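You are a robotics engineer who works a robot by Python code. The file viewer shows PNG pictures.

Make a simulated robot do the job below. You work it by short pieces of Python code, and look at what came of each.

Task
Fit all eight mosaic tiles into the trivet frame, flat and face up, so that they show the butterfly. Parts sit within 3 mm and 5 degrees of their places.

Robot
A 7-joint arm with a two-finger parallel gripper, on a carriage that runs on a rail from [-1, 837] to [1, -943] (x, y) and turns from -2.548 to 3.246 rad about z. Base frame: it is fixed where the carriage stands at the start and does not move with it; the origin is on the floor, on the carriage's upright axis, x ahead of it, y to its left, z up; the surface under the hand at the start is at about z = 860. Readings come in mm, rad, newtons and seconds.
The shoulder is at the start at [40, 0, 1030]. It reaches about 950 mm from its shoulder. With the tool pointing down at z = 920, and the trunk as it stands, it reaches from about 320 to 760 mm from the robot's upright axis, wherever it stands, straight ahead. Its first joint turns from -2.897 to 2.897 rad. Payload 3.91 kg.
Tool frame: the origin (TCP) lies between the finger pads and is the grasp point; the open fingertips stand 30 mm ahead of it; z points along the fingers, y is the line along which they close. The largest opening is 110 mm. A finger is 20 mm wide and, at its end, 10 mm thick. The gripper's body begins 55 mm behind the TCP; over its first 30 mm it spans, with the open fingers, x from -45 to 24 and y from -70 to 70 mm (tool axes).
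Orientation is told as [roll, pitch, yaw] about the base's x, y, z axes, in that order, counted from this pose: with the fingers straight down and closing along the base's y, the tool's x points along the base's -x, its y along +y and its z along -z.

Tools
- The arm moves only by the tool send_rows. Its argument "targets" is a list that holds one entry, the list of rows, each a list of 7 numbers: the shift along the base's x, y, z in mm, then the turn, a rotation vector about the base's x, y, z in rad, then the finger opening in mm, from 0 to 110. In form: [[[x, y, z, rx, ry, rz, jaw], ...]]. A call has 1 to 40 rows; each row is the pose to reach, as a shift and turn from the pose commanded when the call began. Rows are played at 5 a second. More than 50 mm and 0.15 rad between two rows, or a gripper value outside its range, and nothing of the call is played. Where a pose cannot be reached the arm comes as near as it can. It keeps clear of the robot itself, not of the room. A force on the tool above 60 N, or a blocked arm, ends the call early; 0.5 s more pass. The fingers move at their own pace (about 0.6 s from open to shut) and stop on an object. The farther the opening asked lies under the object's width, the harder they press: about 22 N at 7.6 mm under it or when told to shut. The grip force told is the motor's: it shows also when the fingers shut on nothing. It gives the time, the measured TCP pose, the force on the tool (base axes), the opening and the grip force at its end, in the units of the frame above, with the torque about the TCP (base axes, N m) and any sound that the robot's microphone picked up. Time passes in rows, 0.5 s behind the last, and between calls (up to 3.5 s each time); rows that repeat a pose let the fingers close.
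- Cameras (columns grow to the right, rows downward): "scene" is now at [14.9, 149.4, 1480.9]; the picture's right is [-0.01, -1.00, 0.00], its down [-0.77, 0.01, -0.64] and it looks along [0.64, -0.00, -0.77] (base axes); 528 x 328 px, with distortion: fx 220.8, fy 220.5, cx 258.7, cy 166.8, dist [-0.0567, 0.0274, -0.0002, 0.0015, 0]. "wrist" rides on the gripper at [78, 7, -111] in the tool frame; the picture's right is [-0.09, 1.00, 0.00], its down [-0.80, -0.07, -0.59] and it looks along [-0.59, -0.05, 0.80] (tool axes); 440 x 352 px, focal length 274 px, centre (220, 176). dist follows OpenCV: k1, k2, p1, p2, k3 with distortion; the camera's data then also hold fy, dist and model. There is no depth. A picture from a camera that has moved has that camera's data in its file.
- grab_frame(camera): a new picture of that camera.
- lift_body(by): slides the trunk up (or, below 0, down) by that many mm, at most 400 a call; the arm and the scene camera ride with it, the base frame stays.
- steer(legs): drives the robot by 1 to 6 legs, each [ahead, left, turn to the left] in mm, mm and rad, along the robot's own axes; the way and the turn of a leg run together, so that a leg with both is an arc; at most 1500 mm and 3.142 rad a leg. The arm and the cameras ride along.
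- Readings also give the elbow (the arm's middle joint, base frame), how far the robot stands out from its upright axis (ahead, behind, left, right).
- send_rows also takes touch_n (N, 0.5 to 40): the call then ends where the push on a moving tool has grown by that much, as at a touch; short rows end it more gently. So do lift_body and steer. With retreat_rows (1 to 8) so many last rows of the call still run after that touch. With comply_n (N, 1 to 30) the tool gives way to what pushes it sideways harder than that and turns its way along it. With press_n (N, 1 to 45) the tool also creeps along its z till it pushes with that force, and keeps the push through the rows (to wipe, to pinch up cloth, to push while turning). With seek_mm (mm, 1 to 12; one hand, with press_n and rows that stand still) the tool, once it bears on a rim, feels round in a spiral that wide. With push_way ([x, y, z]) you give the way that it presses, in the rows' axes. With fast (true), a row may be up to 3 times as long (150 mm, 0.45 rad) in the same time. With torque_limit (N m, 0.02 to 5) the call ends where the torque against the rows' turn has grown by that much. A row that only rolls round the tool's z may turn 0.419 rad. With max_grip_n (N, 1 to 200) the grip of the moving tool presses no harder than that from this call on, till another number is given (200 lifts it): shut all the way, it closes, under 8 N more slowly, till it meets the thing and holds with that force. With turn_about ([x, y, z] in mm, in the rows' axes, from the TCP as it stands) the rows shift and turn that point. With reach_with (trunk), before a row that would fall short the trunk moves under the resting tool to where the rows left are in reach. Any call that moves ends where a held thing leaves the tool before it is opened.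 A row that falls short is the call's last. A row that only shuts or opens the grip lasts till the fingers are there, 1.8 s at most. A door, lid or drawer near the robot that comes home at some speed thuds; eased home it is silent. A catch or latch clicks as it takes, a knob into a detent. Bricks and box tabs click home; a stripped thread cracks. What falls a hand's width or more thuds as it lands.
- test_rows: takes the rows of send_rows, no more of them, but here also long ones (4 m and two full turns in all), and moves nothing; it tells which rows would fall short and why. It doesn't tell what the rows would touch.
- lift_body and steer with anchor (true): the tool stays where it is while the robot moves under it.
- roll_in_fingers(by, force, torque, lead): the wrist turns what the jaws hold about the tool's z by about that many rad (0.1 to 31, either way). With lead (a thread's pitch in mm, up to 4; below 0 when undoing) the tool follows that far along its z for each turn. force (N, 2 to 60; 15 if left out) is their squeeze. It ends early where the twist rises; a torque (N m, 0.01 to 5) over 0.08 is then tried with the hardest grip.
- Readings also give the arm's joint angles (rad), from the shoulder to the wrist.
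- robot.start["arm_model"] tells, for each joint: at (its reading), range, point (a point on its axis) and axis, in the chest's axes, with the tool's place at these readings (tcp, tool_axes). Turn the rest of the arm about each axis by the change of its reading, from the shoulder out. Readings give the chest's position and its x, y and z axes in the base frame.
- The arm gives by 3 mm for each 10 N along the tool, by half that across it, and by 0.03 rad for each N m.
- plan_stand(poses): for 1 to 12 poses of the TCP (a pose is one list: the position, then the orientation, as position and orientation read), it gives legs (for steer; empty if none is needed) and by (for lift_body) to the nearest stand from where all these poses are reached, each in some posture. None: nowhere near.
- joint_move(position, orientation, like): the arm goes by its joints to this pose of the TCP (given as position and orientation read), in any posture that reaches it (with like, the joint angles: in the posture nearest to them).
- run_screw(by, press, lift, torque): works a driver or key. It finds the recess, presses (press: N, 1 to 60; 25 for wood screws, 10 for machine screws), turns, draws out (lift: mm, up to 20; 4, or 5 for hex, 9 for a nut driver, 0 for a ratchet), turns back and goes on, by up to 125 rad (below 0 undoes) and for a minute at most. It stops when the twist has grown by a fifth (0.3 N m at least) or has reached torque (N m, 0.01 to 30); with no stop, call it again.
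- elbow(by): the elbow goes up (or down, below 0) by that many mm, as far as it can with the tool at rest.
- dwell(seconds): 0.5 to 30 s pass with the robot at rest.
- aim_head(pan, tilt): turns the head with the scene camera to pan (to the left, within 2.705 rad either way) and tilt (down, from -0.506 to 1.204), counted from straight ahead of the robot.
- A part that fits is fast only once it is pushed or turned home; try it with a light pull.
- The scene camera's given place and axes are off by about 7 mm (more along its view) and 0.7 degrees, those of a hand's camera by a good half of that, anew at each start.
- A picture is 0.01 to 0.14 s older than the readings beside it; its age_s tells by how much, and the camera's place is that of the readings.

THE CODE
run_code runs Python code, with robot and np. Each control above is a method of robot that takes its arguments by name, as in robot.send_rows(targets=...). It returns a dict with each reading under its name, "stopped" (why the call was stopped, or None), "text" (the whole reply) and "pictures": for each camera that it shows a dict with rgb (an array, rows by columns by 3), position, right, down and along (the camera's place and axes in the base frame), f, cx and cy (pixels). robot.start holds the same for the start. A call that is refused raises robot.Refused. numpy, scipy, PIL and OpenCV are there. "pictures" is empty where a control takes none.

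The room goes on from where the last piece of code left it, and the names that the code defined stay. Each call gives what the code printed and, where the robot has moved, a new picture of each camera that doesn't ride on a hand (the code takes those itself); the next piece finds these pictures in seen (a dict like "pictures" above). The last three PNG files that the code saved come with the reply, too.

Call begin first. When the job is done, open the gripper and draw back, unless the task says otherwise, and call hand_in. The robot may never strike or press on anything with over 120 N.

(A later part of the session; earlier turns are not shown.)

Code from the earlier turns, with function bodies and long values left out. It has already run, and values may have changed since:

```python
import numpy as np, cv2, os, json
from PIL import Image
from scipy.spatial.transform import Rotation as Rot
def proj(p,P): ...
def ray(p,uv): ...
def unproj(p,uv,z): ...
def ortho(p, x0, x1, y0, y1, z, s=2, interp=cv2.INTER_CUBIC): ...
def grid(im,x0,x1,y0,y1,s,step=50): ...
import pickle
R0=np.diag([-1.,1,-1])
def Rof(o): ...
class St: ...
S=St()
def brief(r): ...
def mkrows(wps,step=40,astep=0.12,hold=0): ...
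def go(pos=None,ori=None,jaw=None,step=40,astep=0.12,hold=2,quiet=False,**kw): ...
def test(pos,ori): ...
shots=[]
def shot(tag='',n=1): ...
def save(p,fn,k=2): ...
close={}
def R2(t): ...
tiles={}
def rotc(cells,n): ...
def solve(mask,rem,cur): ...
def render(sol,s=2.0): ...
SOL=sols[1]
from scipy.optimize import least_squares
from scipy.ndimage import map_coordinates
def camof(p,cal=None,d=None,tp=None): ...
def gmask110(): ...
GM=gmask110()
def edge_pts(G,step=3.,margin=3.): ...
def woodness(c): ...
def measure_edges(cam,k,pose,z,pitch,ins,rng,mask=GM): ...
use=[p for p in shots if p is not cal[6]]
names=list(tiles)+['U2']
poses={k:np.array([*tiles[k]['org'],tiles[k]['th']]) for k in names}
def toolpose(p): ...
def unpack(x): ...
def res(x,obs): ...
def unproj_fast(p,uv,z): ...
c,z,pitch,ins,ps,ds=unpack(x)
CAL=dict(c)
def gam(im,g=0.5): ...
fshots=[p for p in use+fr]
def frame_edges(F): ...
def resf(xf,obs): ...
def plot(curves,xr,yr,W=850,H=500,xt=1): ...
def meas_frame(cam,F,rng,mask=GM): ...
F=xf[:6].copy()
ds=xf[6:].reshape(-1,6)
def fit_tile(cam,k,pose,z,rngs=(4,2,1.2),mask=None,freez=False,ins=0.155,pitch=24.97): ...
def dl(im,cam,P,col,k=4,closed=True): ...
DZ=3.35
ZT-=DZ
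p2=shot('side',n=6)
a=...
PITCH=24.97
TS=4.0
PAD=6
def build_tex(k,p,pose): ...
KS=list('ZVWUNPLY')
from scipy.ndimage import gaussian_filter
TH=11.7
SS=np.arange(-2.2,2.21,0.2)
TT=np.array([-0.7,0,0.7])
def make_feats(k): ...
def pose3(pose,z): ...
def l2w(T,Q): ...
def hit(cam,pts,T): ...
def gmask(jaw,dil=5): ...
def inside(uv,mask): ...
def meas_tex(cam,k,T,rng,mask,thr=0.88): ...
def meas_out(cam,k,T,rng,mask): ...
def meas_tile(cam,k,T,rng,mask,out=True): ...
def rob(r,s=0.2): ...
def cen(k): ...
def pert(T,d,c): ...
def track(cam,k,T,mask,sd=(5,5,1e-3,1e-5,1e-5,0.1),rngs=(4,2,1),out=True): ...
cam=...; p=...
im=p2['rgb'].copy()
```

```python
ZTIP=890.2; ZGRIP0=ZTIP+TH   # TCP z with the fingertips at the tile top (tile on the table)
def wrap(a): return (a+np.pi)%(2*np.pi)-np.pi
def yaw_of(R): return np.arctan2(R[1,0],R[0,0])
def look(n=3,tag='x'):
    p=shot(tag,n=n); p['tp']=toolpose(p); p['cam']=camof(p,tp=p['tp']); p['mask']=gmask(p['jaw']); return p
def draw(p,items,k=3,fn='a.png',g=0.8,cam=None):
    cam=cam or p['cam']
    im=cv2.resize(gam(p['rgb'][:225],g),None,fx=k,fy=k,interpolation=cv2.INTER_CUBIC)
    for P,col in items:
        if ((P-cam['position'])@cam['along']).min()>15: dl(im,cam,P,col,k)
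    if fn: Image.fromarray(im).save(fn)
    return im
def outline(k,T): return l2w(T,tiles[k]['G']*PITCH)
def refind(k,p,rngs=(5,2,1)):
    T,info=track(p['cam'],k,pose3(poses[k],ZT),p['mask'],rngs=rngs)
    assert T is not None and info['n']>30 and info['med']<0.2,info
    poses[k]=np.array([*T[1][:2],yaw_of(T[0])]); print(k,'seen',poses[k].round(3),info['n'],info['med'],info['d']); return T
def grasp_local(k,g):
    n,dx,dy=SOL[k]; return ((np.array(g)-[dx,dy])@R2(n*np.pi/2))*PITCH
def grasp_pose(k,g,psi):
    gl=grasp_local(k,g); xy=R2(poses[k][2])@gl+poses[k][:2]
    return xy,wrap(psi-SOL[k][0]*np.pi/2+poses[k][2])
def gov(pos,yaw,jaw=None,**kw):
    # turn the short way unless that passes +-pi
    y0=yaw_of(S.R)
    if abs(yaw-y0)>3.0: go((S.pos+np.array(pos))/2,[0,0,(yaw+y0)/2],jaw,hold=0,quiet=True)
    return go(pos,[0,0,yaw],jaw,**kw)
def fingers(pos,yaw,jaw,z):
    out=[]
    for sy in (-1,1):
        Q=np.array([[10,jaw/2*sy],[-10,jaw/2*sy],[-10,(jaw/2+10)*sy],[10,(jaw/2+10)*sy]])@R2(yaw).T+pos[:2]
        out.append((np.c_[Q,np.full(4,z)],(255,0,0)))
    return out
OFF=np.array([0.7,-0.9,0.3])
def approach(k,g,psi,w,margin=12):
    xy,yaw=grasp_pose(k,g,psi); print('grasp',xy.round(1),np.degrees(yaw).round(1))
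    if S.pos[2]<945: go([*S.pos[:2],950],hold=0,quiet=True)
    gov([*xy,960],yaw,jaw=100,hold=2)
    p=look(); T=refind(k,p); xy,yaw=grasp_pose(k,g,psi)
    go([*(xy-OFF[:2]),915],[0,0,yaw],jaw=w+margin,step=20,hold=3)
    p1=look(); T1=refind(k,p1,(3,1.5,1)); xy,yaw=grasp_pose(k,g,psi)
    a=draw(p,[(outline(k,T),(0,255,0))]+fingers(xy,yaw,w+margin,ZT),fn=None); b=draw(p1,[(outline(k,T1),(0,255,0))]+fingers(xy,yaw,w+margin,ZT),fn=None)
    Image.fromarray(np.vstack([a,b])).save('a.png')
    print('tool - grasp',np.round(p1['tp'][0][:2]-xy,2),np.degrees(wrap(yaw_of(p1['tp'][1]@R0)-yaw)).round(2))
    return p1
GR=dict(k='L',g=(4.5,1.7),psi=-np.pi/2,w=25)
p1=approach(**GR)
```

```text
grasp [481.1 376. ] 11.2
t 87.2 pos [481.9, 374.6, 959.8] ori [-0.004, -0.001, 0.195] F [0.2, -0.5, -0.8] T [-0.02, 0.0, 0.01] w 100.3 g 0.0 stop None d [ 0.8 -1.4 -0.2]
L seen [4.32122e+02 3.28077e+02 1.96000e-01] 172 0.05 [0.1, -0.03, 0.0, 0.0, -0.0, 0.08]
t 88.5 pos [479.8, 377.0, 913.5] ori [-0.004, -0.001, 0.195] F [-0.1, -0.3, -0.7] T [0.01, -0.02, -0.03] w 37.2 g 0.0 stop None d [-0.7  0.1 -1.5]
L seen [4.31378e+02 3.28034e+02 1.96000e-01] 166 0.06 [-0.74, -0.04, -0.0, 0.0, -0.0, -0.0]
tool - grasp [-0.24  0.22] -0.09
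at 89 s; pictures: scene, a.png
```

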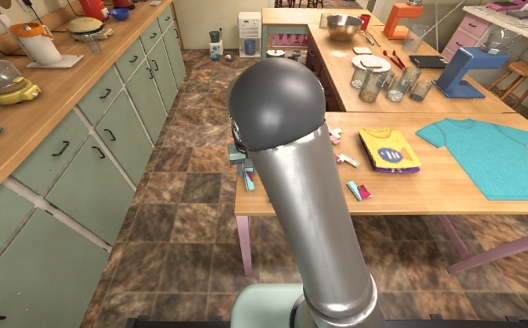

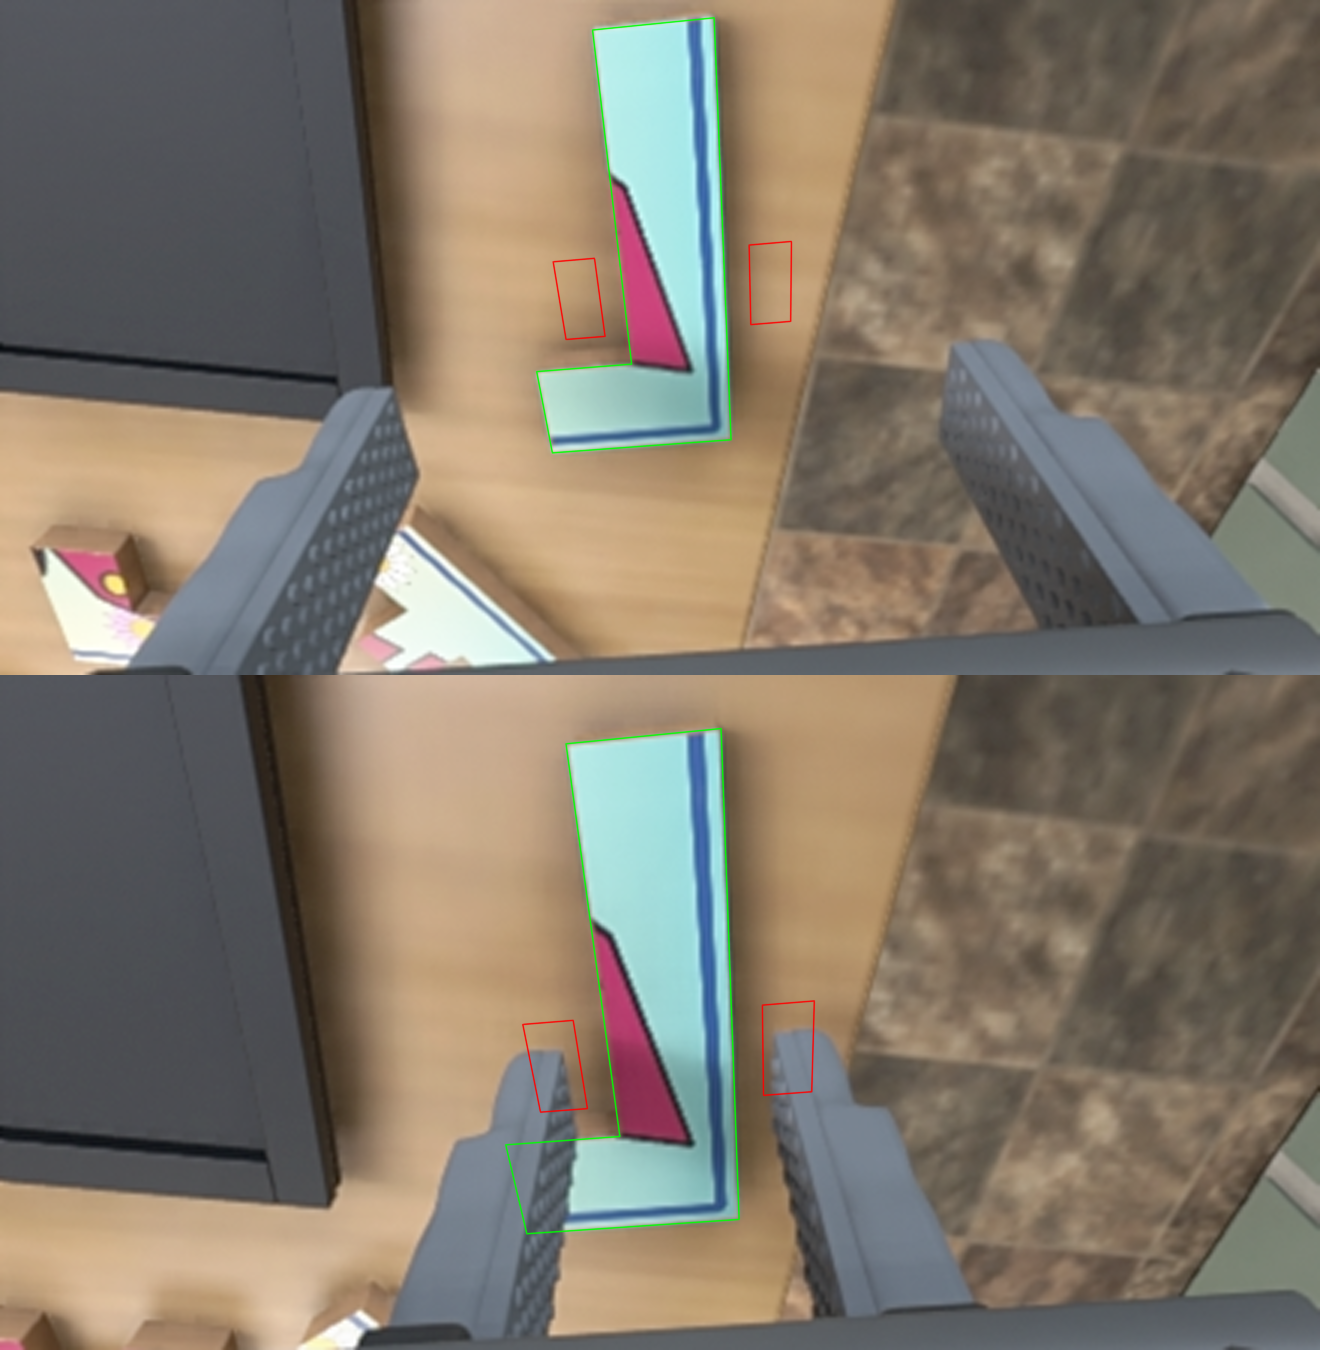

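```python
def camT(p):
    M=CAL['M']; return dict(position=CAL['t'],right=M[:,0],down=M[:,1],along=M[:,2],f=CAL['f'],cx=220.,cy=176.,rgb=p['rgb'])
def to_tool(T,tp): return tp[1].T@T[0], tp[1].T@(T[1]-tp[0])
def to_world(T,tp): return tp[1]@T[0], tp[1]@T[1]+tp[0]
def held_report(k,H,g):
    gl=grasp_local(k,g); c=l2w(H,gl); n=H[0][:,2]
    return 'grasp point in tool %s depth %.2f tilt(x,y) %s yaw %.2f'%(np.round(c,2),30-c[2],np.round(np.degrees(n[:2]),2),np.degrees((yaw_of(H[0])+np.pi/4)%(np.pi/2)-np.pi/4))
def descend(k,g,psi,w,p1,depth):
    xy,yaw=grasp_pose(k,g,psi)
    e=np.r_[xy-p1['tp'][0][:2],0]
    Rerr=(Rof([0,0,yaw])@R0)@p1['tp'][1].T
    go(S.pos*[1,1,0]+e+[0,0,ZGRIP0+3],Rerr@S.R,step=10,hold=2)
    p=look(); T,info=track(p['cam'],k,pose3(poses[k],ZT),p['mask'],sd=(5,5,2,1e-3,1e-3,.1),rngs=(3,1.5,1)); H=to_tool(T,p['tp'])
    print(info,held_report(k,H,g))
    c=l2w(H,grasp_local(k,g)); d=p['tp'][1]@(c-[0,0,30-depth])
    go(S.pos+d,step=3,hold=2)
    p=look(); T,info=track(p['cam'],k,pose3(poses[k],ZT),p['mask'],sd=(5,5,2,1e-3,1e-3,.1),rngs=(3,1.5,1)); H=to_tool(T,p['tp'])
    print(info,held_report(k,H,g))
    return p,H
def held(k,H,g,p=None,sd=(1,1,1,.02,.02,.02),rngs=(2,1)):
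    p=p or look(); H2,info=track(camT(p),k,H,p['mask'],sd=sd,rngs=rngs)
    print('  held',info['n'],info.get('med'),'sd',info.get('sd'),held_report(k,H2,g) if H2 else None); return p,H2
p,H=descend(p1=p1,depth=5.0,**GR)
k=GR['k'];g=GR['g']
go(jaw=GR['w']+2,hold=1); go(jaw=GR['w']-9,hold=3)
p,H=held(k,H,g)
go(S.pos+[0,0,15],step=5,hold=3)
print(S.last['text'])
p,H=held(k,H,g)
draw(p,[(outline(k,H),(0,255,0))],cam=camT(p));
```

```text
t 89.4 pos [480.3, 376.6, 905.4] ori [-0.004, -0.001, 0.195] F [-0.5, -0.3, -0.3] T [-0.04, -0.02, 0.0] w 37.2 g 0.0 stop None d [-0.4 -0.1  0.5]
{'n': 169, 'med': 0.068, 'd': [0.91, 0.21, 0.35, 0.0, -0.05, 0.0], 'sd': [0.09, 0.03, 0.14, 0.06, 0.05, 0.05]} grasp point in tool [-0.37  0.27 32.79] depth -2.79 tilt(x,y) [-0.01 -0.22] yaw -0.09
t 90.5 pos [480.4, 375.5, 896.8] ori [-0.002, -0.001, 0.195] F [-0.1, 0.7, -0.5] T [0.03, 0.04, -0.03] w 37.2 g 0.1 stop None d [-0.6 -1.5 -0.3]
{'n': 162, 'med': 0.073, 'd': [1.18, 0.11, 0.85, 0.01, -0.05, -0.0], 'sd': [0.09, 0.03, 0.13, 0.06, 0.05, 0.05]} grasp point in tool [-0.35 -0.3  24.  ] depth 6.00 tilt(x,y) [-0.04 -0.1 ] yaw -0.08
t 91.3 pos [480.4, 375.2, 896.9] ori [0.005, -0.005, 0.193] F [-1.0, -0.1, -0.2] T [0.01, -0.01, -0.03] w 27.3 g 0.0 stop None d [-0.6 -1.8 -0.2]
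t 92.5 pos [480.5, 375.2, 896.9] ori [0.005, -0.005, 0.193] F [-1.5, 0.0, 0.2] T [-0.02, -0.03, 0.02] w 23.6 g 21.7 stop None d [-0.5 -1.8 -0.2]
  held 132 0.056 sd [0.1, 0.03, 0.19, 0.49, 0.18, 0.05] grasp point in tool [-0.43 -0.19 24.4 ] depth 5.60 tilt(x,y) [0.31 0.41] yaw -0.10
t 93.8 pos [479.8, 376.5, 911.6] ori [0.005, -0.005, 0.193] F [0.2, 0.6, 0.0] T [-0.03, 0.0, 0.0] w 23.6 g 21.7 stop None d [-1.2 -0.5 -0.5]
t: 93.8
position: [479.8, 376.5, 911.6]
orientation: [0.005, -0.005, 0.193]
ft_force: [0.2, 0.6, 0.0]
mean force: [-0.1, -0.02, -0.73]
wrist_torque: [-0.03, 0.0, 0.0]
gripper_width: 23.6
grip_force: 21.7
joint angles: [-0.768, 0.506, -0.454, 1.925, 0.316, 0.777, -0.059]
elbow: [206.3, 323.9, 1346.8]
joints allow a turn about the tool's z of: [3.665, -4.014]
trunk travel left (down, up): [-475.0, 115.0]
robot x, y, heading: [-3.0, 183.7, 0.001]
stands out: [531.0, 209.0, 860.0, 1341.0]
chest position: [0.7, 186.9, 1030.2]
chest axes: [[1.0, -0.0014, 0.0], [0.0014, 1.0, 0.0], [0.0, 0.0, 1.0]]
head pan, tilt: [-0.007, 0.871]
  held 132 0.053 sd [0.1, 0.03, 0.19, 0.49, 0.18, 0.05] grasp point in tool [-0.5  -0.19 24.49] depth 5.51 tilt(x,y) [0.32 0.42] yaw -0.09
at 94 s; pictures: scene, a.png
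```

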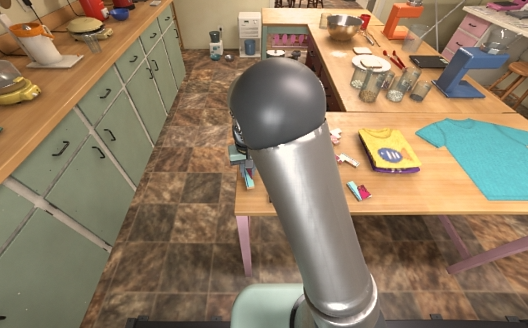

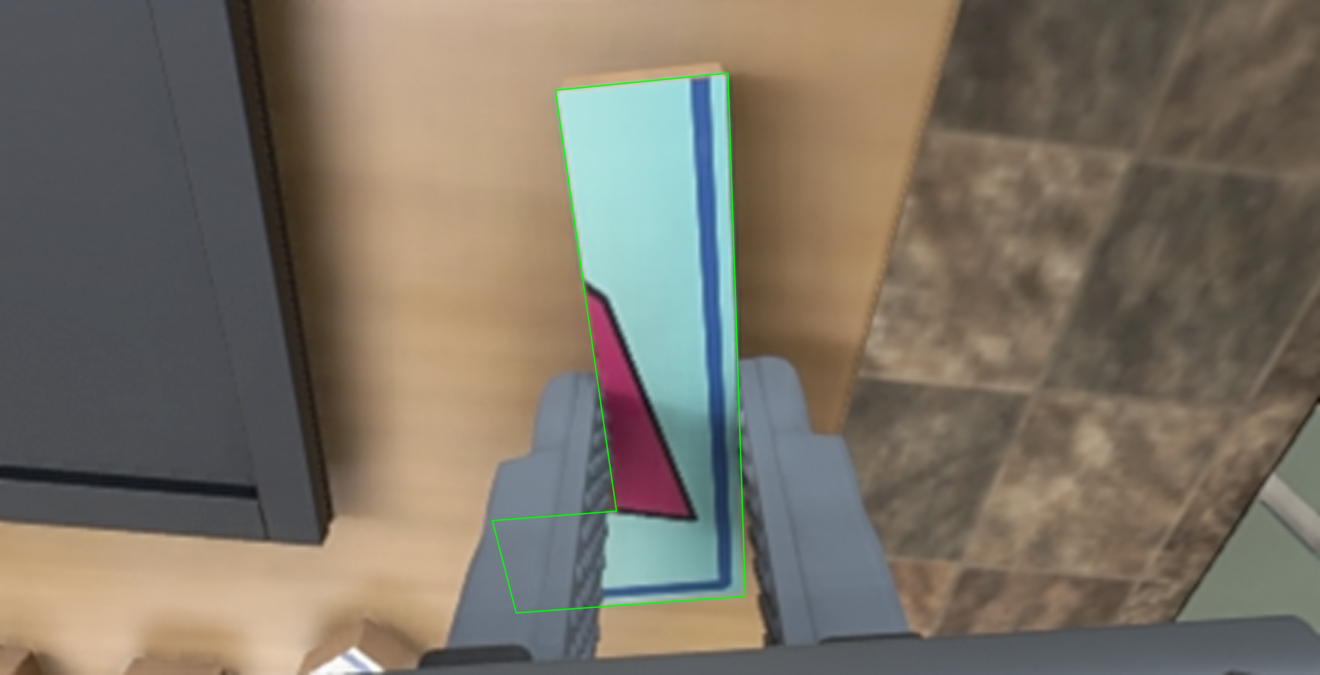

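```python
RIMW=11.3; ZFLOOR=F[5]-4.8; ZP=ZFLOOR+TH
placed={}
def frameT(): return Rot.from_rotvec([0,0,F[2]]).as_matrix(),np.array([F[0],F[1],F[5]])
def prism_mask(cam,k,T,m,h=TH+0.5):
    G=tiles[k]['G']*PITCH; top=l2w(T,G); bot=top-T[0][:,2]*h
    if ((top-cam['position'])@cam['along']).min()<10: return
    a=proj(cam,top); b=proj(cam,bot)
    cv2.fillPoly(m,[a.round().astype(np.int32)],1)
    for i in range(len(G)):
        j=(i+1)%len(G); cv2.fillPoly(m,[np.array([a[i],a[j],b[j],b[i]]).round().astype(np.int32)],1)
def meas_frame2(cam,rng,mask):
    T=frameT(); oc=(cam['position']-T[1])@T[0]; img=cam['rgb'].astype(np.float32); Ps=[];Ns=[];pts=[];kind=[]
    for n,half,oth in (([1,0],F[3],F[4]),([0,1],F[4],F[3]),([-1,0],F[3],F[4]),([0,-1],F[4],F[3])):
        n=np.array(n,float); e=np.array([-n[1],n[0]])
        for inner in (0,1):
            hh=half-inner*RIMW; tanv=(hh-oc[:2]@n)/oc[2]
            if tanv<(0.25 if inner else 0.02): continue
            s_=np.arange(-oth+3+inner*RIMW,oth-3-inner*RIMW,3.); P=n*hh+s_[:,None]*e
            ss=np.arange(-rng-2.5,rng+2.51,0.1)
            Q=P[:,None,None]+ss[None,:,None,None]*n+np.array([-1,0,1.])[None,None,:,None]*e
            W=l2w(T,Q); uv=proj(cam,W); m_=int(rng*10)
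            ok=inside(uv[:,m_:len(ss)-m_],mask)&((W[:,0,0]-cam['position'])@cam['along']>20)
            for i in np.where(ok)[0]:
                c3=np.stack([map_coordinates(img[...,ch],[uv[i,...,1],uv[i,...,0]],order=1,mode='nearest').mean(1) for ch in range(3)],1)
                c=c3.mean(1) if inner else c3[:,0]
                gg=np.convolve(np.gradient(c),np.ones(7),'same'); a=int(np.argmax(gg[25:-25]))+25
                if a==25 or a==len(ss)-26: continue
                u=uv[i,:,1]; pxmm=np.linalg.norm(u[-1]-u[0])/(ss[-1]-ss[0]); h=int(min(24,max(10,round((1.4 if inner else 2)/pxmm/0.1))))
                lo,hi=c[a-h],c[a+h]
                if inner:
                    lo=c[a-h:a].min(); 
                    if hi-lo<9 or hi>110 or c3[a+h,0]-c3[a+h,2]>10: continue
                    a0=a-h+int(np.argmin(c[a-h:a])); t=(c[a0:a+h+1]-lo)/(hi-lo); xx=a0+np.sum(1-t)-0.5
                else:
                    if hi-lo<30 or lo>100 or c3[a+h,0]-c3[a+h,2]<15 or c3[a-h,0]-c3[a-h,2]>12: continue
                    t=(c[a-h:a+h+1]-lo)/(hi-lo); xx=a-h+np.sum(1-t)-0.5
                Ps.append(P[i]);Ns.append(n);kind.append(inner);pts.append([np.interp(xx,np.arange(len(ss)),u[:,0]),np.interp(xx,np.arange(len(ss)),u[:,1])])
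    return np.array(Ps).reshape(-1,2),np.array(Ns).reshape(-1,2),np.array(pts).reshape(-1,2),np.array(kind)
rs=[]
for i,p in enumerate(fshots):
    cam=camof(p,CAL,p.get('d',np.zeros(6))+ds[i],p['tp']); P,N,pts,kind=meas_frame2(cam,1.5,GM)
    if len(P) and cam['position'][2]<1130:
        r=np.sum((hit(cam,pts,frameT())-P)*N,1)
        if (kind==1).sum()>5 and (kind==0).sum()>5: rs.append((i,np.median(r[kind==0]),np.median(r[kind==1]),np.std(r[kind==1])))
print(np.round(rs,2))
def target(k,off=(0,0)):
    n,dx,dy=SOL[k]; o=(np.array([dx-2.5,dy-4])*PITCH+off)@R2(F[2]).T+F[:2]
    return pose3([*o,F[2]+n*np.pi/2],ZP)
def locate(p,heldk=None,H=None,use_tiles=True,rngs=(2.5,1.2),sdp=1.0,verbose=True):
    d=np.zeros(6); sd=np.array([sdp,sdp,sdp,.001,.001,.001])
    m0=np.zeros((352,440),np.uint8)
    if heldk: prism_mask(camT(p),heldk,H,m0)
    m0=(cv2.dilate(m0,np.ones((3,3),np.uint8))>0)|p['mask']
    for rng in rngs:
        cam=camof(p,CAL,d,p['tp']); m1=np.zeros((352,440),np.uint8)
        for k,T in placed.items(): prism_mask(cam,k,T,m1)
        P,N,pts,kind=meas_frame2(cam,rng,m0|(m1>0)); obs=[('F',frameT(),P,N,pts,1.)]
        if use_tiles:
            for k,T in placed.items(): obs.append((k,T,*meas_tex(cam,k,T,rng,m0),0.6))
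        obs=[o for o in obs if len(o[2])]
        def f(y):
            cam=camof(p,CAL,y,p['tp'])
            return np.concatenate([w*rob(np.sum((hit(cam,pts,T)-P)*N,1),0.2 if rng<2 else 0.5) for _,T,P,N,pts,w in obs]+[y/sd*1.5])
        s_=least_squares(f,d,x_scale=sd); d=s_.x
    cam=camof(p,CAL,d,p['tp']); p['camL']=cam; p['m0']=m0; p['obs']=obs
    tp=(p['tp'][0]+d[:3],Rot.from_rotvec(d[3:]).as_matrix()@p['tp'][1]); p['tpL']=tp
    if verbose:
        print('  loc d',np.round(d*[1,1,1,1e3,1e3,1e3],2),'sd',np.round(np.sqrt(np.diag(np.linalg.inv(s_.jac.T@s_.jac)))[:3],2),[(nm,len(P),round(float(np.median(np.abs(np.sum((hit(cam,pts,T)-P)*N,1)))),2)) for nm,T,P,N,pts,w in obs])
    return tp
def tile_err(k,T,off=(0,0)):
    Tt=target(k,off); c=cen(k); e=l2w(T,c)-l2w(Tt,c); rv=Rot.from_matrix(T[0]@Tt[0].T).as_rotvec()
    return e,rv
def show(p,k=None,H=None,fn='a.png',off=(0,0),kk=4):
    it=[]
    T=frameT()
    it+= [(outline(q,T_),(255,255,0)) for q,T_ in placed.items()] if False else []
    if k:
        Tt=target(k,off); it.append((outline(k,Tt)-[0,0,TH-4.8],(255,0,0)))
        if H is not None:
            Tw=to_world(H,p['tpL']); it.append((outline(k,Tw),(0,255,0)))
    im=draw(p,it,k=kk,fn=None,cam=p['camL'],g=0.65)
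    for nm,T,P,N,pts,w in p['obs']:
        if nm=='F':
            for u in pts: cv2.circle(im,tuple(((u+.5)*kk).astype(int).tolist()),1,(0,255,255),-1)
    if fn: Image.fromarray(im).save(fn)
    return im
def carry(k,H,dz=12,off=(0,0)):
    Tt=target(k,off); Rt=Tt[0]@H[0].T; yaw=yaw_of(Rt@R0); Rt=Rof([0,0,yaw])@R0
    c=cen(k); pos=l2w(Tt,c)+[0,0,dz]-Rt@l2w(H,c)-OFF
    go([*S.pos[:2],950],step=15,hold=0,quiet=True)
    gov([*pos[:2],950],yaw,step=25,astep=0.1,hold=0,quiet=True)
    go(pos,step=10,hold=3)
def status(k,H,g,off=(0,0),**kw):
    p,H2=held(k,H,g); tp=locate(p,k,H2,**kw); e,rv=tile_err(k,to_world(H2,tp),off)
    print('  ERR',np.round(e,2),'deg',np.round(np.degrees(rv),2)); return p,H2,e,rv
k=GR['k']
carry(k,H,dz=12)
p,H,e,rv=status(k,H,g); show(p,k,H);
```

```text
[[ 8.0e+00 -1.0e-02  2.0e-02  9.0e-02]
 [ 1.0e+01  0.0e+00  1.0e-02  2.7e-01]
 [ 1.1e+01  0.0e+00 -1.0e-01  3.1e-01]
 [ 1.2e+01 -1.0e-02  1.0e-02  4.5e-01]
 [ 1.3e+01 -0.0e+00  1.4e-01  1.9e-01]
 [ 1.8e+01  1.0e-02  4.0e-02  1.0e-02]
 [ 1.9e+01 -1.0e-02 -1.2e-01  1.0e-01]
 [ 2.0e+01 -1.0e-02  1.0e-01  1.2e-01]
 [ 2.1e+01 -0.0e+00  1.1e-01  8.0e-02]
 [ 2.2e+01 -2.0e-02  3.1e-01  1.8e-01]
 [ 2.4e+01 -0.0e+00 -6.0e-02  1.2e-01]
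 [ 2.5e+01  0.0e+00  4.0e-02  2.9e-01]
 [ 2.6e+01 -0.0e+00  7.0e-02  6.0e-02]
 [ 2.7e+01  1.0e-02 -9.0e-02  2.6e-01]]
t 100.1 pos [499.1, 133.7, 921.4] ori [-0.001, -0.002, -1.569] F [-1.2, 0.6, -0.5] T [0.01, -0.01, 0.01] w 23.6 g 21.7 stop None d [-0.2 -2.9  1. ]
  held 93 0.085 sd [0.12, 0.03, 0.27, 0.49, 0.25, 0.07] grasp point in tool [-0.29 -0.18 24.06] depth 5.94 tilt(x,y) [0.02 0.69] yaw -0.11
  loc d [-0.56  0.53 -0.21 -0.41 -0.07 -0.62] sd [0.06 0.11 0.09] [('F', 105, 0.06)]
  ERR [-0.98 -0.73 12.38] deg [-0.18  0.71  0.1 ]
at 100 s; pictures: scene, a.png
```

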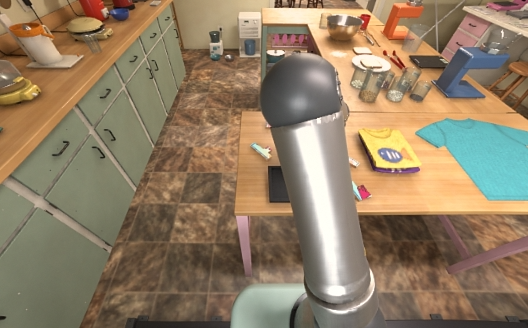

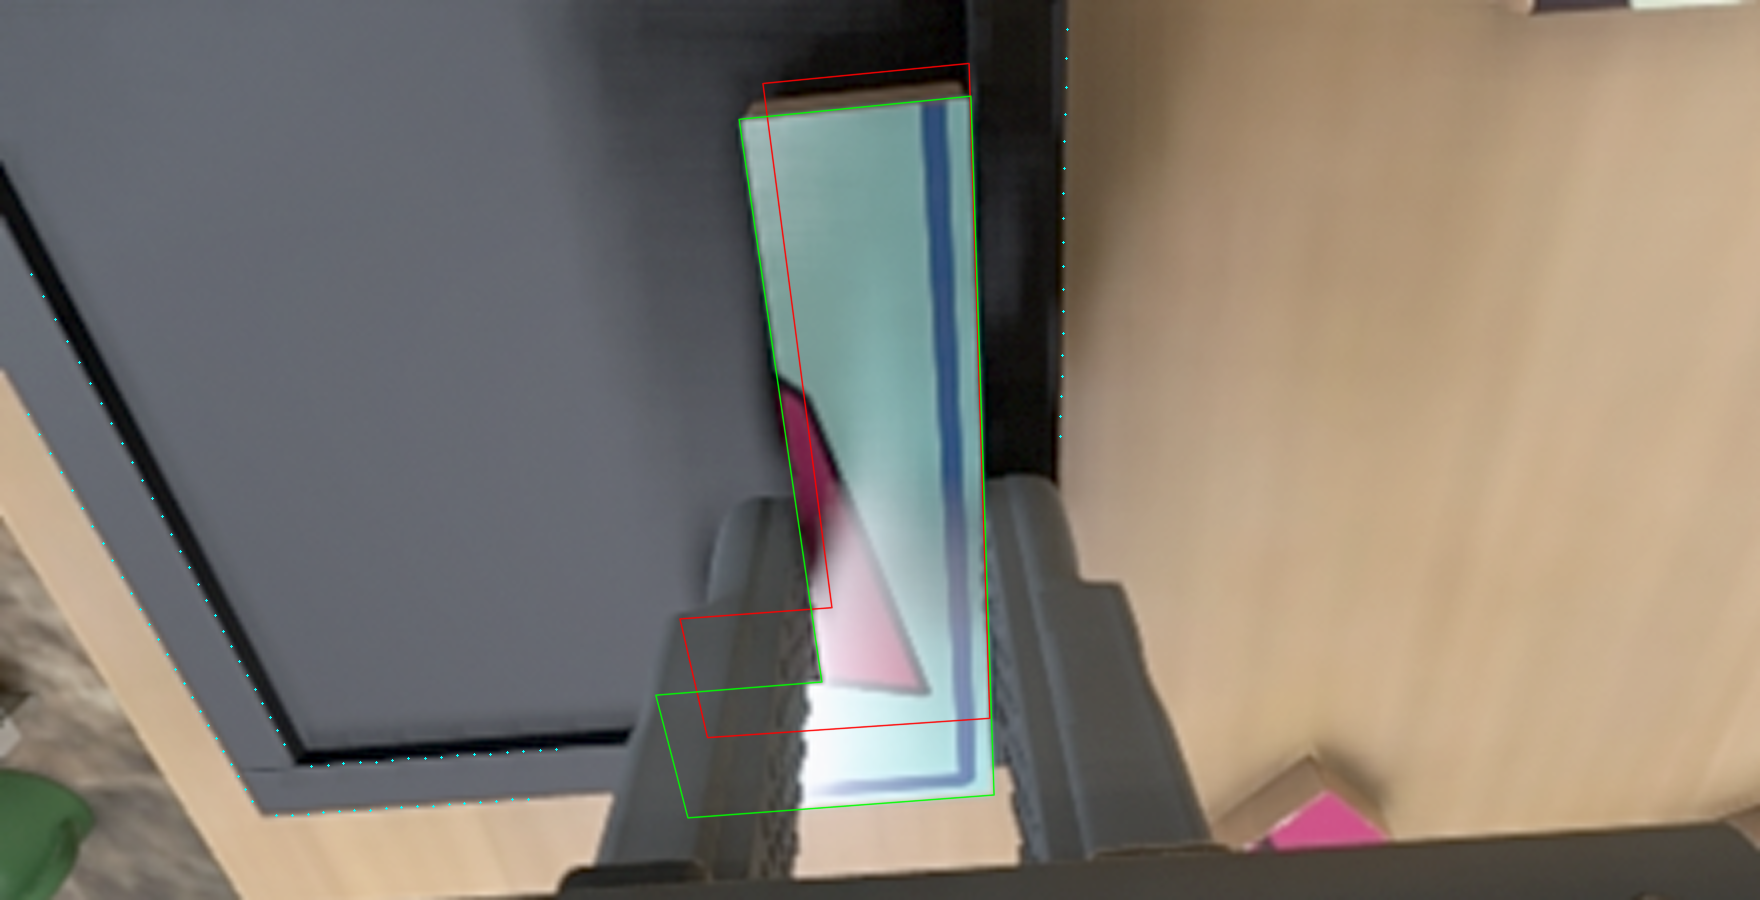

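```python
def status(k,H,g,off=(0,0),sdh=(.15,.15,.15,.003,.003,.003),**kw):
    p,H2=held(k,H,g,sd=sdh)
    if H2 is None: H2=H
    tp=locate(p,k,H2,**kw); e,rv=tile_err(k,to_world(H2,tp),off)
    print('  ERR',np.round(e,2),'deg',np.round(np.degrees(rv),2),'mean F',S.last.get('mean force')); return p,H2,e,rv
def nudge(dp,rv=(0,0,0),about=None,hold=3,**kw):
    Rd=Rot.from_rotvec(rv).as_matrix(); pos=S.pos+np.array(dp,float)
    if about is not None: pos=pos+(Rd-np.eye(3))@(S.pos-about)
    return go(pos,Rd@S.R,step=2.5,hold=hold,**kw)
def servo(k,H,g,dz,off=(0,0),n=4,tol=0.12,gain=1.0,first=None):
    for it in range(n+1):
        p,H2,e,rv=first if (first and it==0) else status(k,H,g,off)
        if it==n or (np.abs(e[:2]).max()<tol and abs(e[2]-dz)<0.5 and abs(rv[2])<0.0025): break
        nudge(-(e-[0,0,dz])*gain,[0,0,-rv[2]*gain],about=l2w(to_world(H2,p['tpL']),cen(k)),quiet=True)
    return p,H2,e,rv
H0=track(camT(shots[-2]),k,H,shots[-2]['mask'],sd=(1,1,1,.02,.02,.02),rngs=(2,1))[0]; print(held_report(k,H0,g))
p,H,e,rv=servo(k,H0,g,7.5,off=(-1.5,1.5),n=3)
nudge([0,0,-4]); p,H,e,rv=status(k,H0,g,(-1.5,1.5))
nudge([0,0,-2]); p,H,e,rv=status(k,H0,g,(-1.5,1.5))
show(p,k,H);
```

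```text
grasp point in tool [-0.49 -0.19 24.47] depth 5.53 tilt(x,y) [0.3  0.49] yaw -0.09
  held 93 0.095 sd [0.07, 0.03, 0.11, 0.16, 0.12, 0.06] grasp point in tool [-0.43 -0.19 24.4 ] depth 5.60 tilt(x,y) [0.3  0.52] yaw -0.11
  loc d [-0.56  0.52 -0.2  -0.4  -0.07 -0.61] sd [0.06 0.11 0.09] [('F', 105, 0.06)]
  ERR [ 0.51 -2.38 12.02] deg [-0.46  0.54  0.1 ] mean F [0.16, 0.06, -1.0]
  held 85 0.089 sd [0.07, 0.03, 0.11, 0.17, 0.13, 0.06] grasp point in tool [-0.42 -0.19 24.37] depth 5.63 tilt(x,y) [0.4  0.53] yaw -0.11
  loc d [ 0.2   0.29 -0.67 -0.33 -0.15 -0.52] sd [0.06 0.12 0.09] [('F', 101, 0.05)]
  ERR [0.58 0.92 6.61] deg [-0.57  0.55  0.11] mean F [0.3, 0.02, -1.09]
  held 93 0.094 sd [0.07, 0.03, 0.11, 0.17, 0.12, 0.06] grasp point in tool [-0.42 -0.19 24.39] depth 5.61 tilt(x,y) [0.32 0.54] yaw -0.11
  loc d [ 0.17 -0.04 -0.   -0.27 -0.14 -0.41] sd [0.06 0.11 0.09] [('F', 103, 0.05)]
  ERR [ 0.59 -0.66  7.8 ] deg [-0.49  0.59  0.11] mean F [-0.14, 0.27, -1.25]
  held 86 0.088 sd [0.07, 0.03, 0.11, 0.17, 0.13, 0.06] grasp point in tool [-0.42 -0.19 24.37] depth 5.63 tilt(x,y) [0.38 0.56] yaw -0.11
  loc d [-0.28  0.38  0.36 -0.11 -0.05 -0.16] sd [0.06 0.11 0.09] [('F', 103, 0.05)]
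  ERR [-0.4   0.39  7.67] deg [-0.57  0.55 -0.43] mean F [0.16, 0.03, -0.55]
t 104.4 pos [498.7, 137.6, 911.4] ori [0.0, -0.003, -1.579] F [-0.2, -0.5, -1.8] T [0.02, 0.05, 0.02] w 23.6 g 21.7 stop None d [ 1.  -1.  -1.1]
  held 84 0.087 sd [0.07, 0.03, 0.11, 0.17, 0.13, 0.06] grasp point in tool [-0.42 -0.19 24.36] depth 5.64 tilt(x,y) [0.42 0.54] yaw -0.11
  loc d [-0.26 -0.07 -0.35 -0.11 -0.2  -0.21] sd [0.05 0.11 0.09] [('F', 101, 0.05)]
  ERR [-0.15  0.36  3.28] deg [-0.61  0.53 -0.43] mean F [0.15, -0.13, -0.55]
t 105.3 pos [498.3, 137.6, 908.8] ori [0.002, -0.003, -1.577] F [0.5, 0.0, 0.0] T [0.02, 0.02, 0.02] w 23.6 g 21.6 stop None d [ 0.6 -1.  -1.7]
  held 84 0.086 sd [0.07, 0.03, 0.11, 0.17, 0.13, 0.06] grasp point in tool [-0.42 -0.19 24.36] depth 5.64 tilt(x,y) [0.41 0.53] yaw -0.11
  loc d [-0.05  0.13  0.51 -0.23  0.15 -0.16] sd [0.05 0.1  0.09] [('F', 90, 0.05)]
  ERR [-0.18  0.51  1.29] deg [-0.59  0.46 -0.39] mean F [0.32, 0.35, -0.39]
at 105 s; pictures: scene, a.png
```

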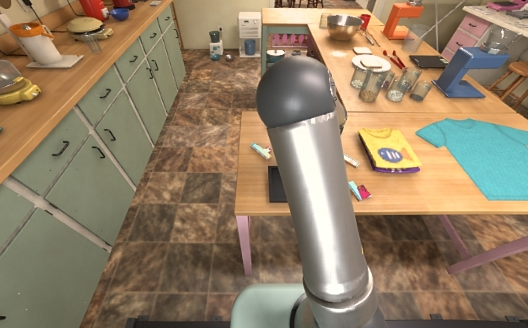

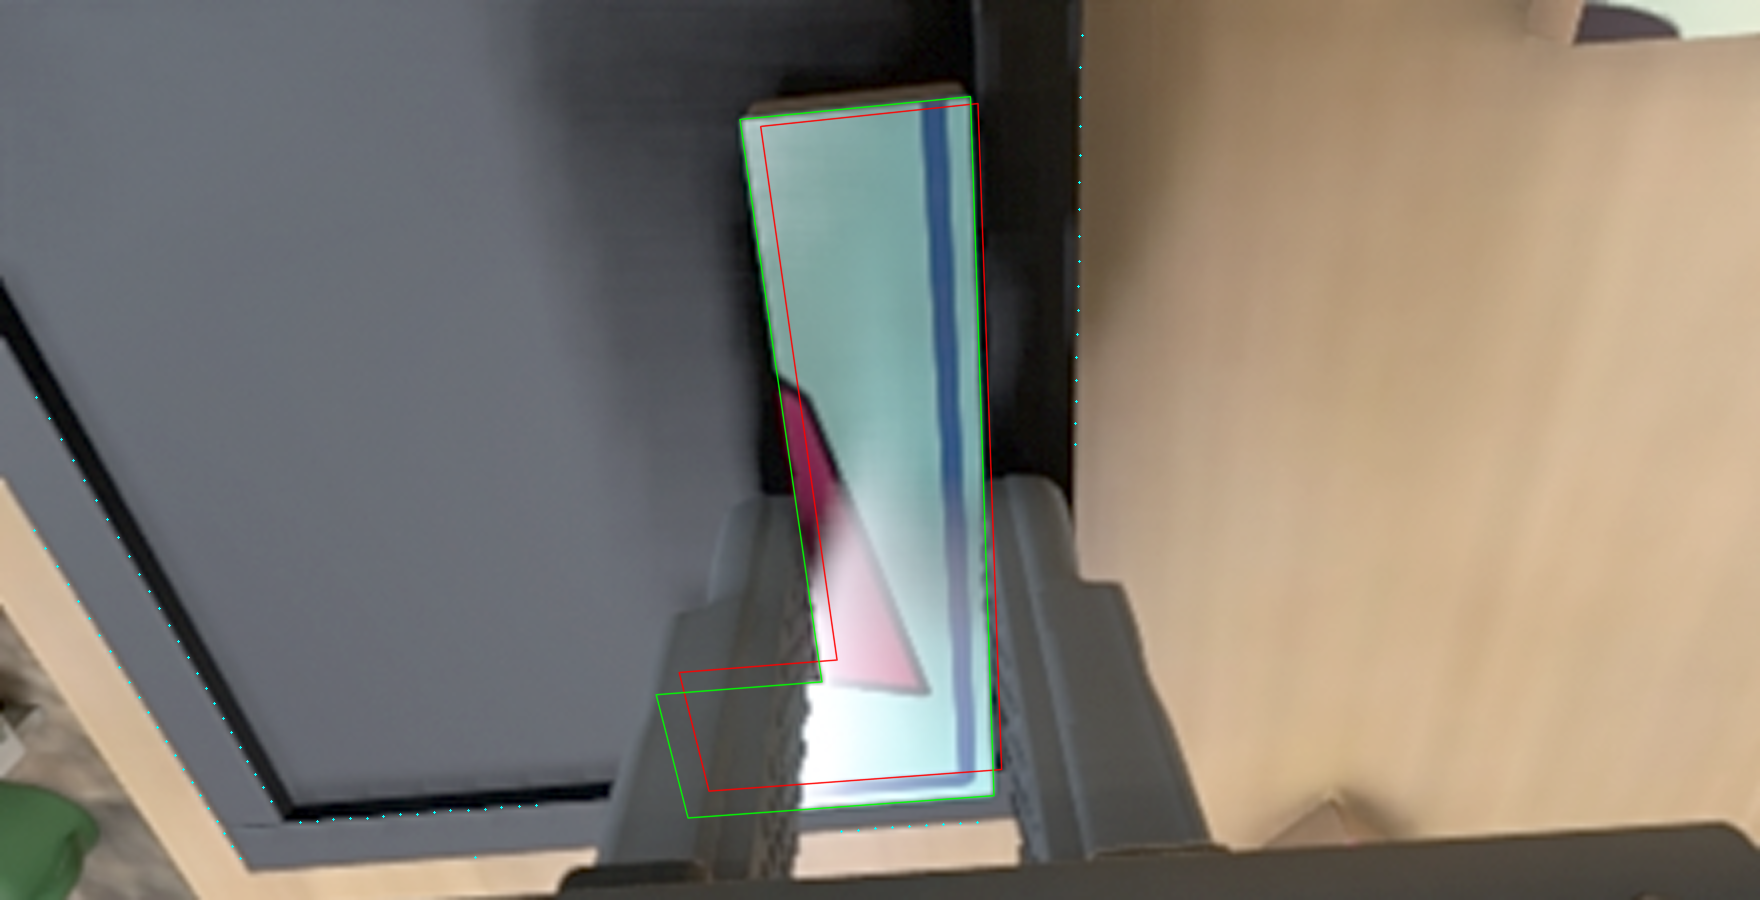

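```python
nudge([0.9,-1.0,-0.5],[0,0,0.004],quiet=True); p,H,e,rv=status(k,H0,g)
nudge([0.6,-0.6,0],quiet=True); p,H,e,rv=status(k,H0,g)
nudge([0.5,-0.5,0],quiet=True); p,H,e,rv=status(k,H0,g)
print(S.last['text'])
show(p,k,H);
```

```text
held 84 0.087 sd [0.07, 0.03, 0.11, 0.17, 0.13, 0.06] grasp point in tool [-0.42 -0.19 24.36] depth 5.64 tilt(x,y) [0.41 0.53] yaw -0.11
  loc d [-0.4   0.44  0.65 -0.03  0.36  0.18] sd [0.05 0.11 0.09] [('F', 90, 0.06)]
  ERR [-1.67  1.9   1.17] deg [-0.57  0.47 -0.45] mean F [-0.46, 0.14, -0.88]
  held 85 0.092 sd [0.07, 0.03, 0.11, 0.17, 0.13, 0.06] grasp point in tool [-0.41 -0.19 24.36] depth 5.64 tilt(x,y) [0.41 0.53] yaw -0.11
  loc d [-0.19  0.53 -0.65  0.11  0.21  0.28] sd [0.05 0.1  0.09] [('F', 106, 0.06)]
  ERR [-0.53  0.86  0.64] deg [-0.65  0.49  0.08] mean F [-0.1, 0.18, -0.77]
  held 86 0.083 sd [0.07, 0.03, 0.11, 0.17, 0.13, 0.06] grasp point in tool [-0.41 -0.19 24.36] depth 5.64 tilt(x,y) [0.41 0.53] yaw -0.11
  loc d [ 0.19 -0.07 -0.09  0.02 -0.07  0.13] sd [0.06 0.11 0.09] [('F', 95, 0.06)]
  ERR [ 0.13 -0.28  1.26] deg [-0.63  0.47  0.06] mean F [-0.09, 0.02, -0.69]
t: 108.0
position: [498.6, 135.6, 909.4]
orientation: [0.001, -0.004, -1.57]
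ft_force: [-0.7, 1.1, -0.5]
mean force: [-0.09, 0.02, -0.69]
wrist_torque: [0.02, 0.01, -0.01]
gripper_width: 23.6
grip_force: 21.7
joint angles: [-0.59, 0.613, -0.89, 1.977, 0.63, 0.852, 0.922]
elbow: [251.8, 293.0, 1327.5]
joints allow a turn about the tool's z of: [2.443, -5.411]
trunk travel left (down, up): [-475.0, 115.0]
robot x, y, heading: [-3.0, 183.7, 0.001]
stands out: [559.0, 209.0, 860.0, 1341.0]
chest position: [0.6, 186.8, 1029.9]
chest axes: [[1.0, -0.0014, 0.0], [0.0014, 1.0, 0.0], [0.0, 0.0, 1.0]]
head pan, tilt: [-0.007, 0.871]
at 108 s; pictures: scene, a.png
```

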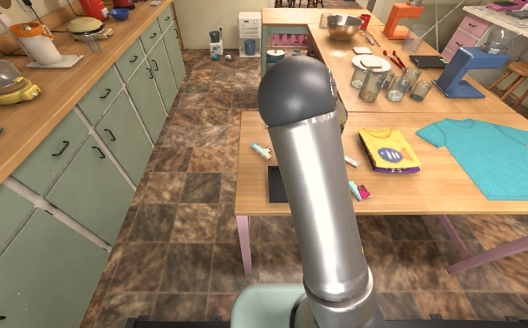

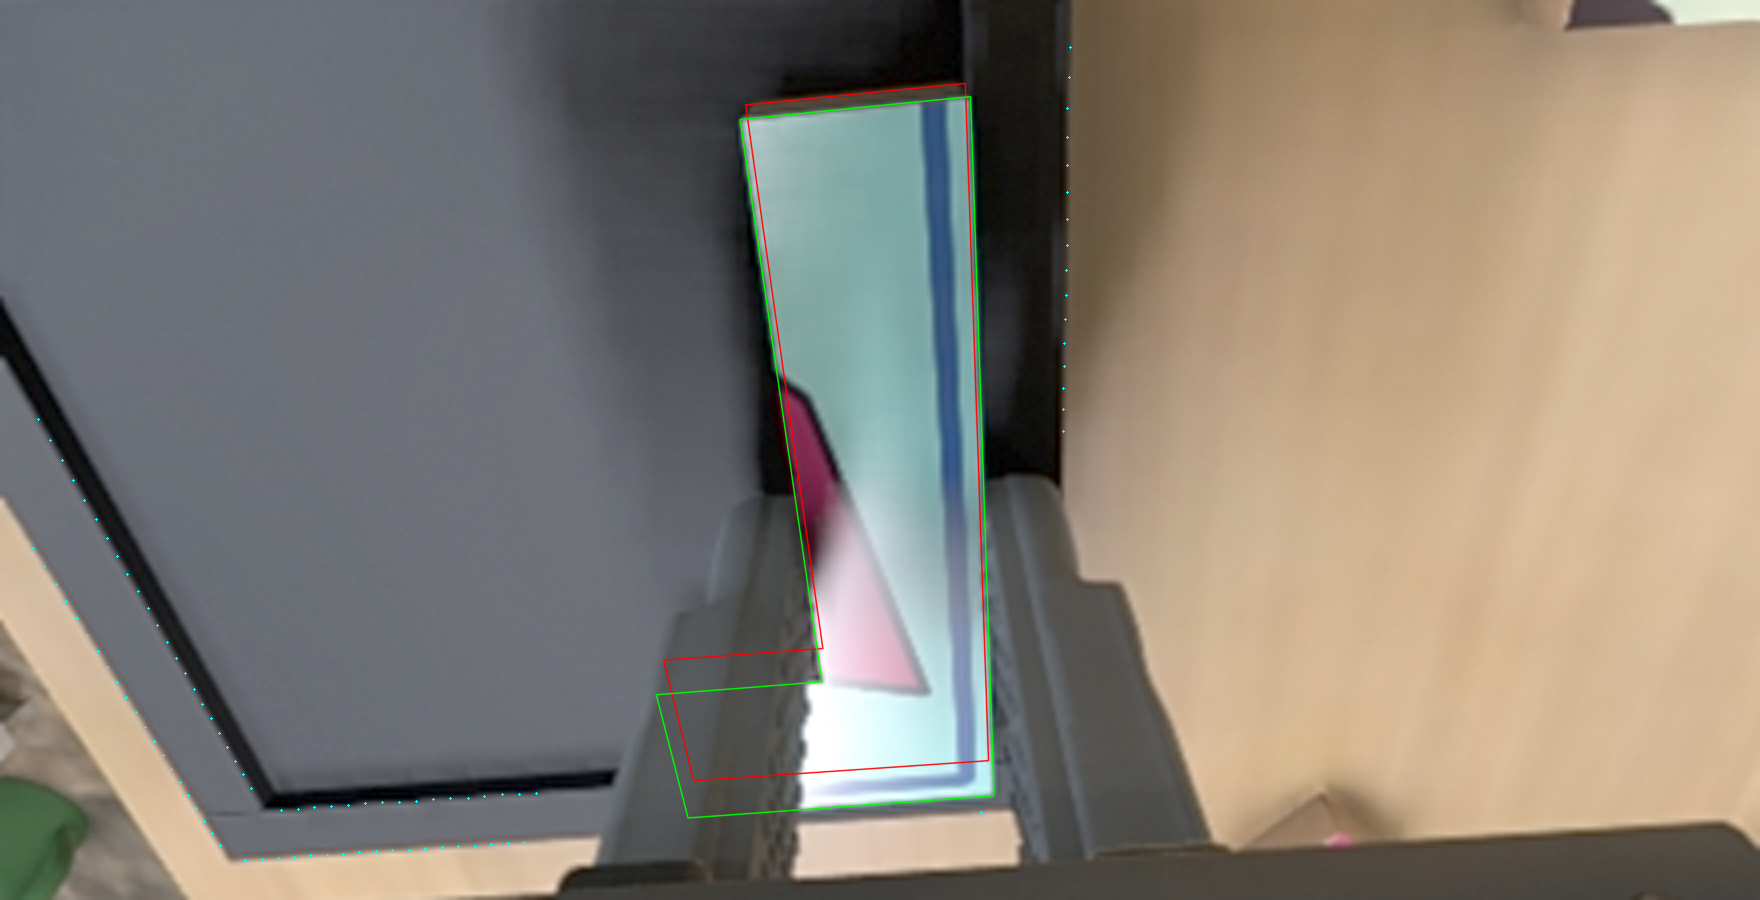

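```python
for i in range(4):
    nudge([0.35,-0.35,-0.1],quiet=True,hold=5); p,H,e,rv=status(k,H0,g); print(S.last['wrist_torque'])
    if np.linalg.norm(S.last['mean force'][:2])>2.5: break
```

```text
held 86 0.086 sd [0.07, 0.03, 0.11, 0.17, 0.13, 0.06] grasp point in tool [-0.42 -0.19 24.37] depth 5.63 tilt(x,y) [0.4  0.52] yaw -0.11
  loc d [ 0.05  0.08 -0.05  0.05 -0.06  0.14] sd [0.06 0.11 0.09] [('F', 95, 0.06)]
  ERR [ 0.12 -0.27  1.25] deg [-0.62  0.47  0.06] mean F [0.41, 0.15, -0.63]
[0.03, 0.03, 0.01]
  held 86 0.086 sd [0.07, 0.03, 0.11, 0.17, 0.13, 0.06] grasp point in tool [-0.42 -0.19 24.37] depth 5.63 tilt(x,y) [0.4  0.52] yaw -0.11
  loc d [ 0.03  0.19 -0.31  0.03 -0.16 -0.03] sd [0.05 0.11 0.09] [('F', 99, 0.05)]
  ERR [ 0.82 -0.25  0.86] deg [-0.6   0.59  0.03] mean F [-0.95, 0.16, -0.71]
[0.0, 0.06, -0.02]
  held 86 0.091 sd [0.07, 0.03, 0.11, 0.17, 0.13, 0.06] grasp point in tool [-0.42 -0.19 24.37] depth 5.63 tilt(x,y) [0.41 0.53] yaw -0.10
  loc d [-0.11  0.33 -0.31  0.05 -0.17 -0.02] sd [0.05 0.11 0.09] [('F', 98, 0.05)]
  ERR [ 0.82 -0.27  0.89] deg [-0.61  0.59  0.03] mean F [-1.34, 0.24, -0.67]
[-0.02, 0.05, -0.01]
  held 87 0.089 sd [0.07, 0.03, 0.11, 0.17, 0.13, 0.06] grasp point in tool [-0.41 -0.2  24.37] depth 5.63 tilt(x,y) [0.42 0.53] yaw -0.11
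  loc d [-0.1   0.61 -0.27 -0.2  -0.03 -0.3 ] sd [0.06 0.11 0.09] [('F', 94, 0.05)]
  ERR [ 0.85 -0.84  0.8 ] deg [-0.49  0.68  0.08] mean F [-2.87, 0.85, -0.22]
[0.02, 0.12, -0.05]
at 113 s; pictures: scene
```

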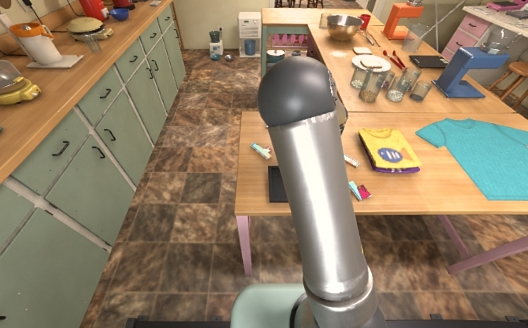

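```python
nudge([-0.5,0.1,-0.8],quiet=True,hold=4); p,H,e,rv=status(k,H0,g)
def release(k,H,p,w,up=35):
    T=to_world(H,p['tpL']); c=cen(k); th=yaw_of(T[0]); o=l2w(T,c)[:2]-R2(th)@c
    go(jaw=w+5,hold=3); go(S.pos+[0,0,12],step=4,hold=0,quiet=True); go(S.pos+[0,0,up-12],jaw=100,step=12,hold=3)
    placed[k]=pose3([*o,th],ZP)
def survey(p=None,ks=None,free=False):
    p=p or look(); locate(p,use_tiles=False); out={}
    for q in (ks or placed):
        T,info=track(p['camL'],q,placed[q],p['m0'],sd=(3,3,2,.03,.03,.05) if free else (3,3,1e-3,1e-5,1e-5,.05),rngs=(2.5,1.2),out=False)
        if T is None or info['n']<25: print('  ',q,'not seen',info['n']); continue
        e,rv=tile_err(q,T); print('  ',q,'err',np.round(e,2),'deg',np.round(np.degrees(rv),2),info['n'],info['med'],'sd',info['sd']); out[q]=(T,info)
    return p,out
release(k,H,p,25)
p,o=survey(); survey(p,free=True)
gov([480,150,960],0.0,hold=3)
p,o=survey(); survey(p,free=True); show(p);
```

```text
held 85 0.092 sd [0.07, 0.03, 0.11, 0.17, 0.13, 0.06] grasp point in tool [-0.41 -0.19 24.36] depth 5.64 tilt(x,y) [0.4  0.53] yaw -0.10
  loc d [-0.03  0.25  0.13  0.04 -0.16 -0.02] sd [0.06 0.11 0.09] [('F', 93, 0.06)]
  ERR [ 0.8  -0.99  0.45] deg [-0.61  0.56  0.  ] mean F [-0.74, -0.42, -0.66]
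t 115.5 pos [501.2, 135.2, 907.9] ori [-0.001, -0.004, -1.571] F [-0.1, -0.2, 0.0] T [0.01, 0.02, 0.02] w 30.6 g 0.1 stop None d [ 0.6 -0.  -0.9]
t 117.6 pos [499.9, 135.2, 943.1] ori [-0.001, -0.004, -1.571] F [0.5, 0.2, -0.2] T [0.0, -0.01, 0.0] w 99.5 g 0.1 stop None d [-0.7 -0.  -0.7]
  loc d [-0.08 -0.22 -0.1  -0.12 -0.1  -0.4 ] sd [0.06 0.09 0.08] [('F', 134, 0.04)]
   L err [ 0.32 -0.35 -0.  ] deg [-0.    0.    0.24] 93 0.119 sd [0.03, 0.05, 0.0, 0.0, 0.0, 0.07]
  loc d [-0.08 -0.22 -0.1  -0.12 -0.1  -0.4 ] sd [0.06 0.09 0.08] [('F', 134, 0.04)]
   L err [ 0.32 -3.01 -4.82] deg [-1.43  0.98  0.16] 93 0.068 sd [0.03, 0.64, 1.1, 0.39, 0.84, 0.07]
t 121.1 pos [479.9, 149.3, 960.0] ori [-0.004, -0.002, -0.004] F [-0.2, -0.9, 1.0] T [-0.01, -0.02, 0.01] w 99.5 g 0.0 stop None d [-0.1 -0.7  0. ]
  loc d [ 0.69  0.77 -0.58 -0.03 -0.04 -0.39] sd [0.09 0.08 0.07] [('F', 113, 0.05)]
   L err [ 0.17 -0.48 -0.  ] deg [-0.    0.    0.15] 104 0.042 sd [0.03, 0.04, 0.0, 0.0, 0.0, 0.06]
  loc d [ 0.69  0.77 -0.58 -0.03 -0.04 -0.39] sd [0.09 0.08 0.07] [('F', 113, 0.05)]
   L err [ 0.96 -0.87 -1.4 ] deg [-0.18  0.16  0.06] 104 0.03 sd [0.49, 0.24, 0.87, 0.39, 0.36, 0.21]
at 121 s; pictures: scene, a.png
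```

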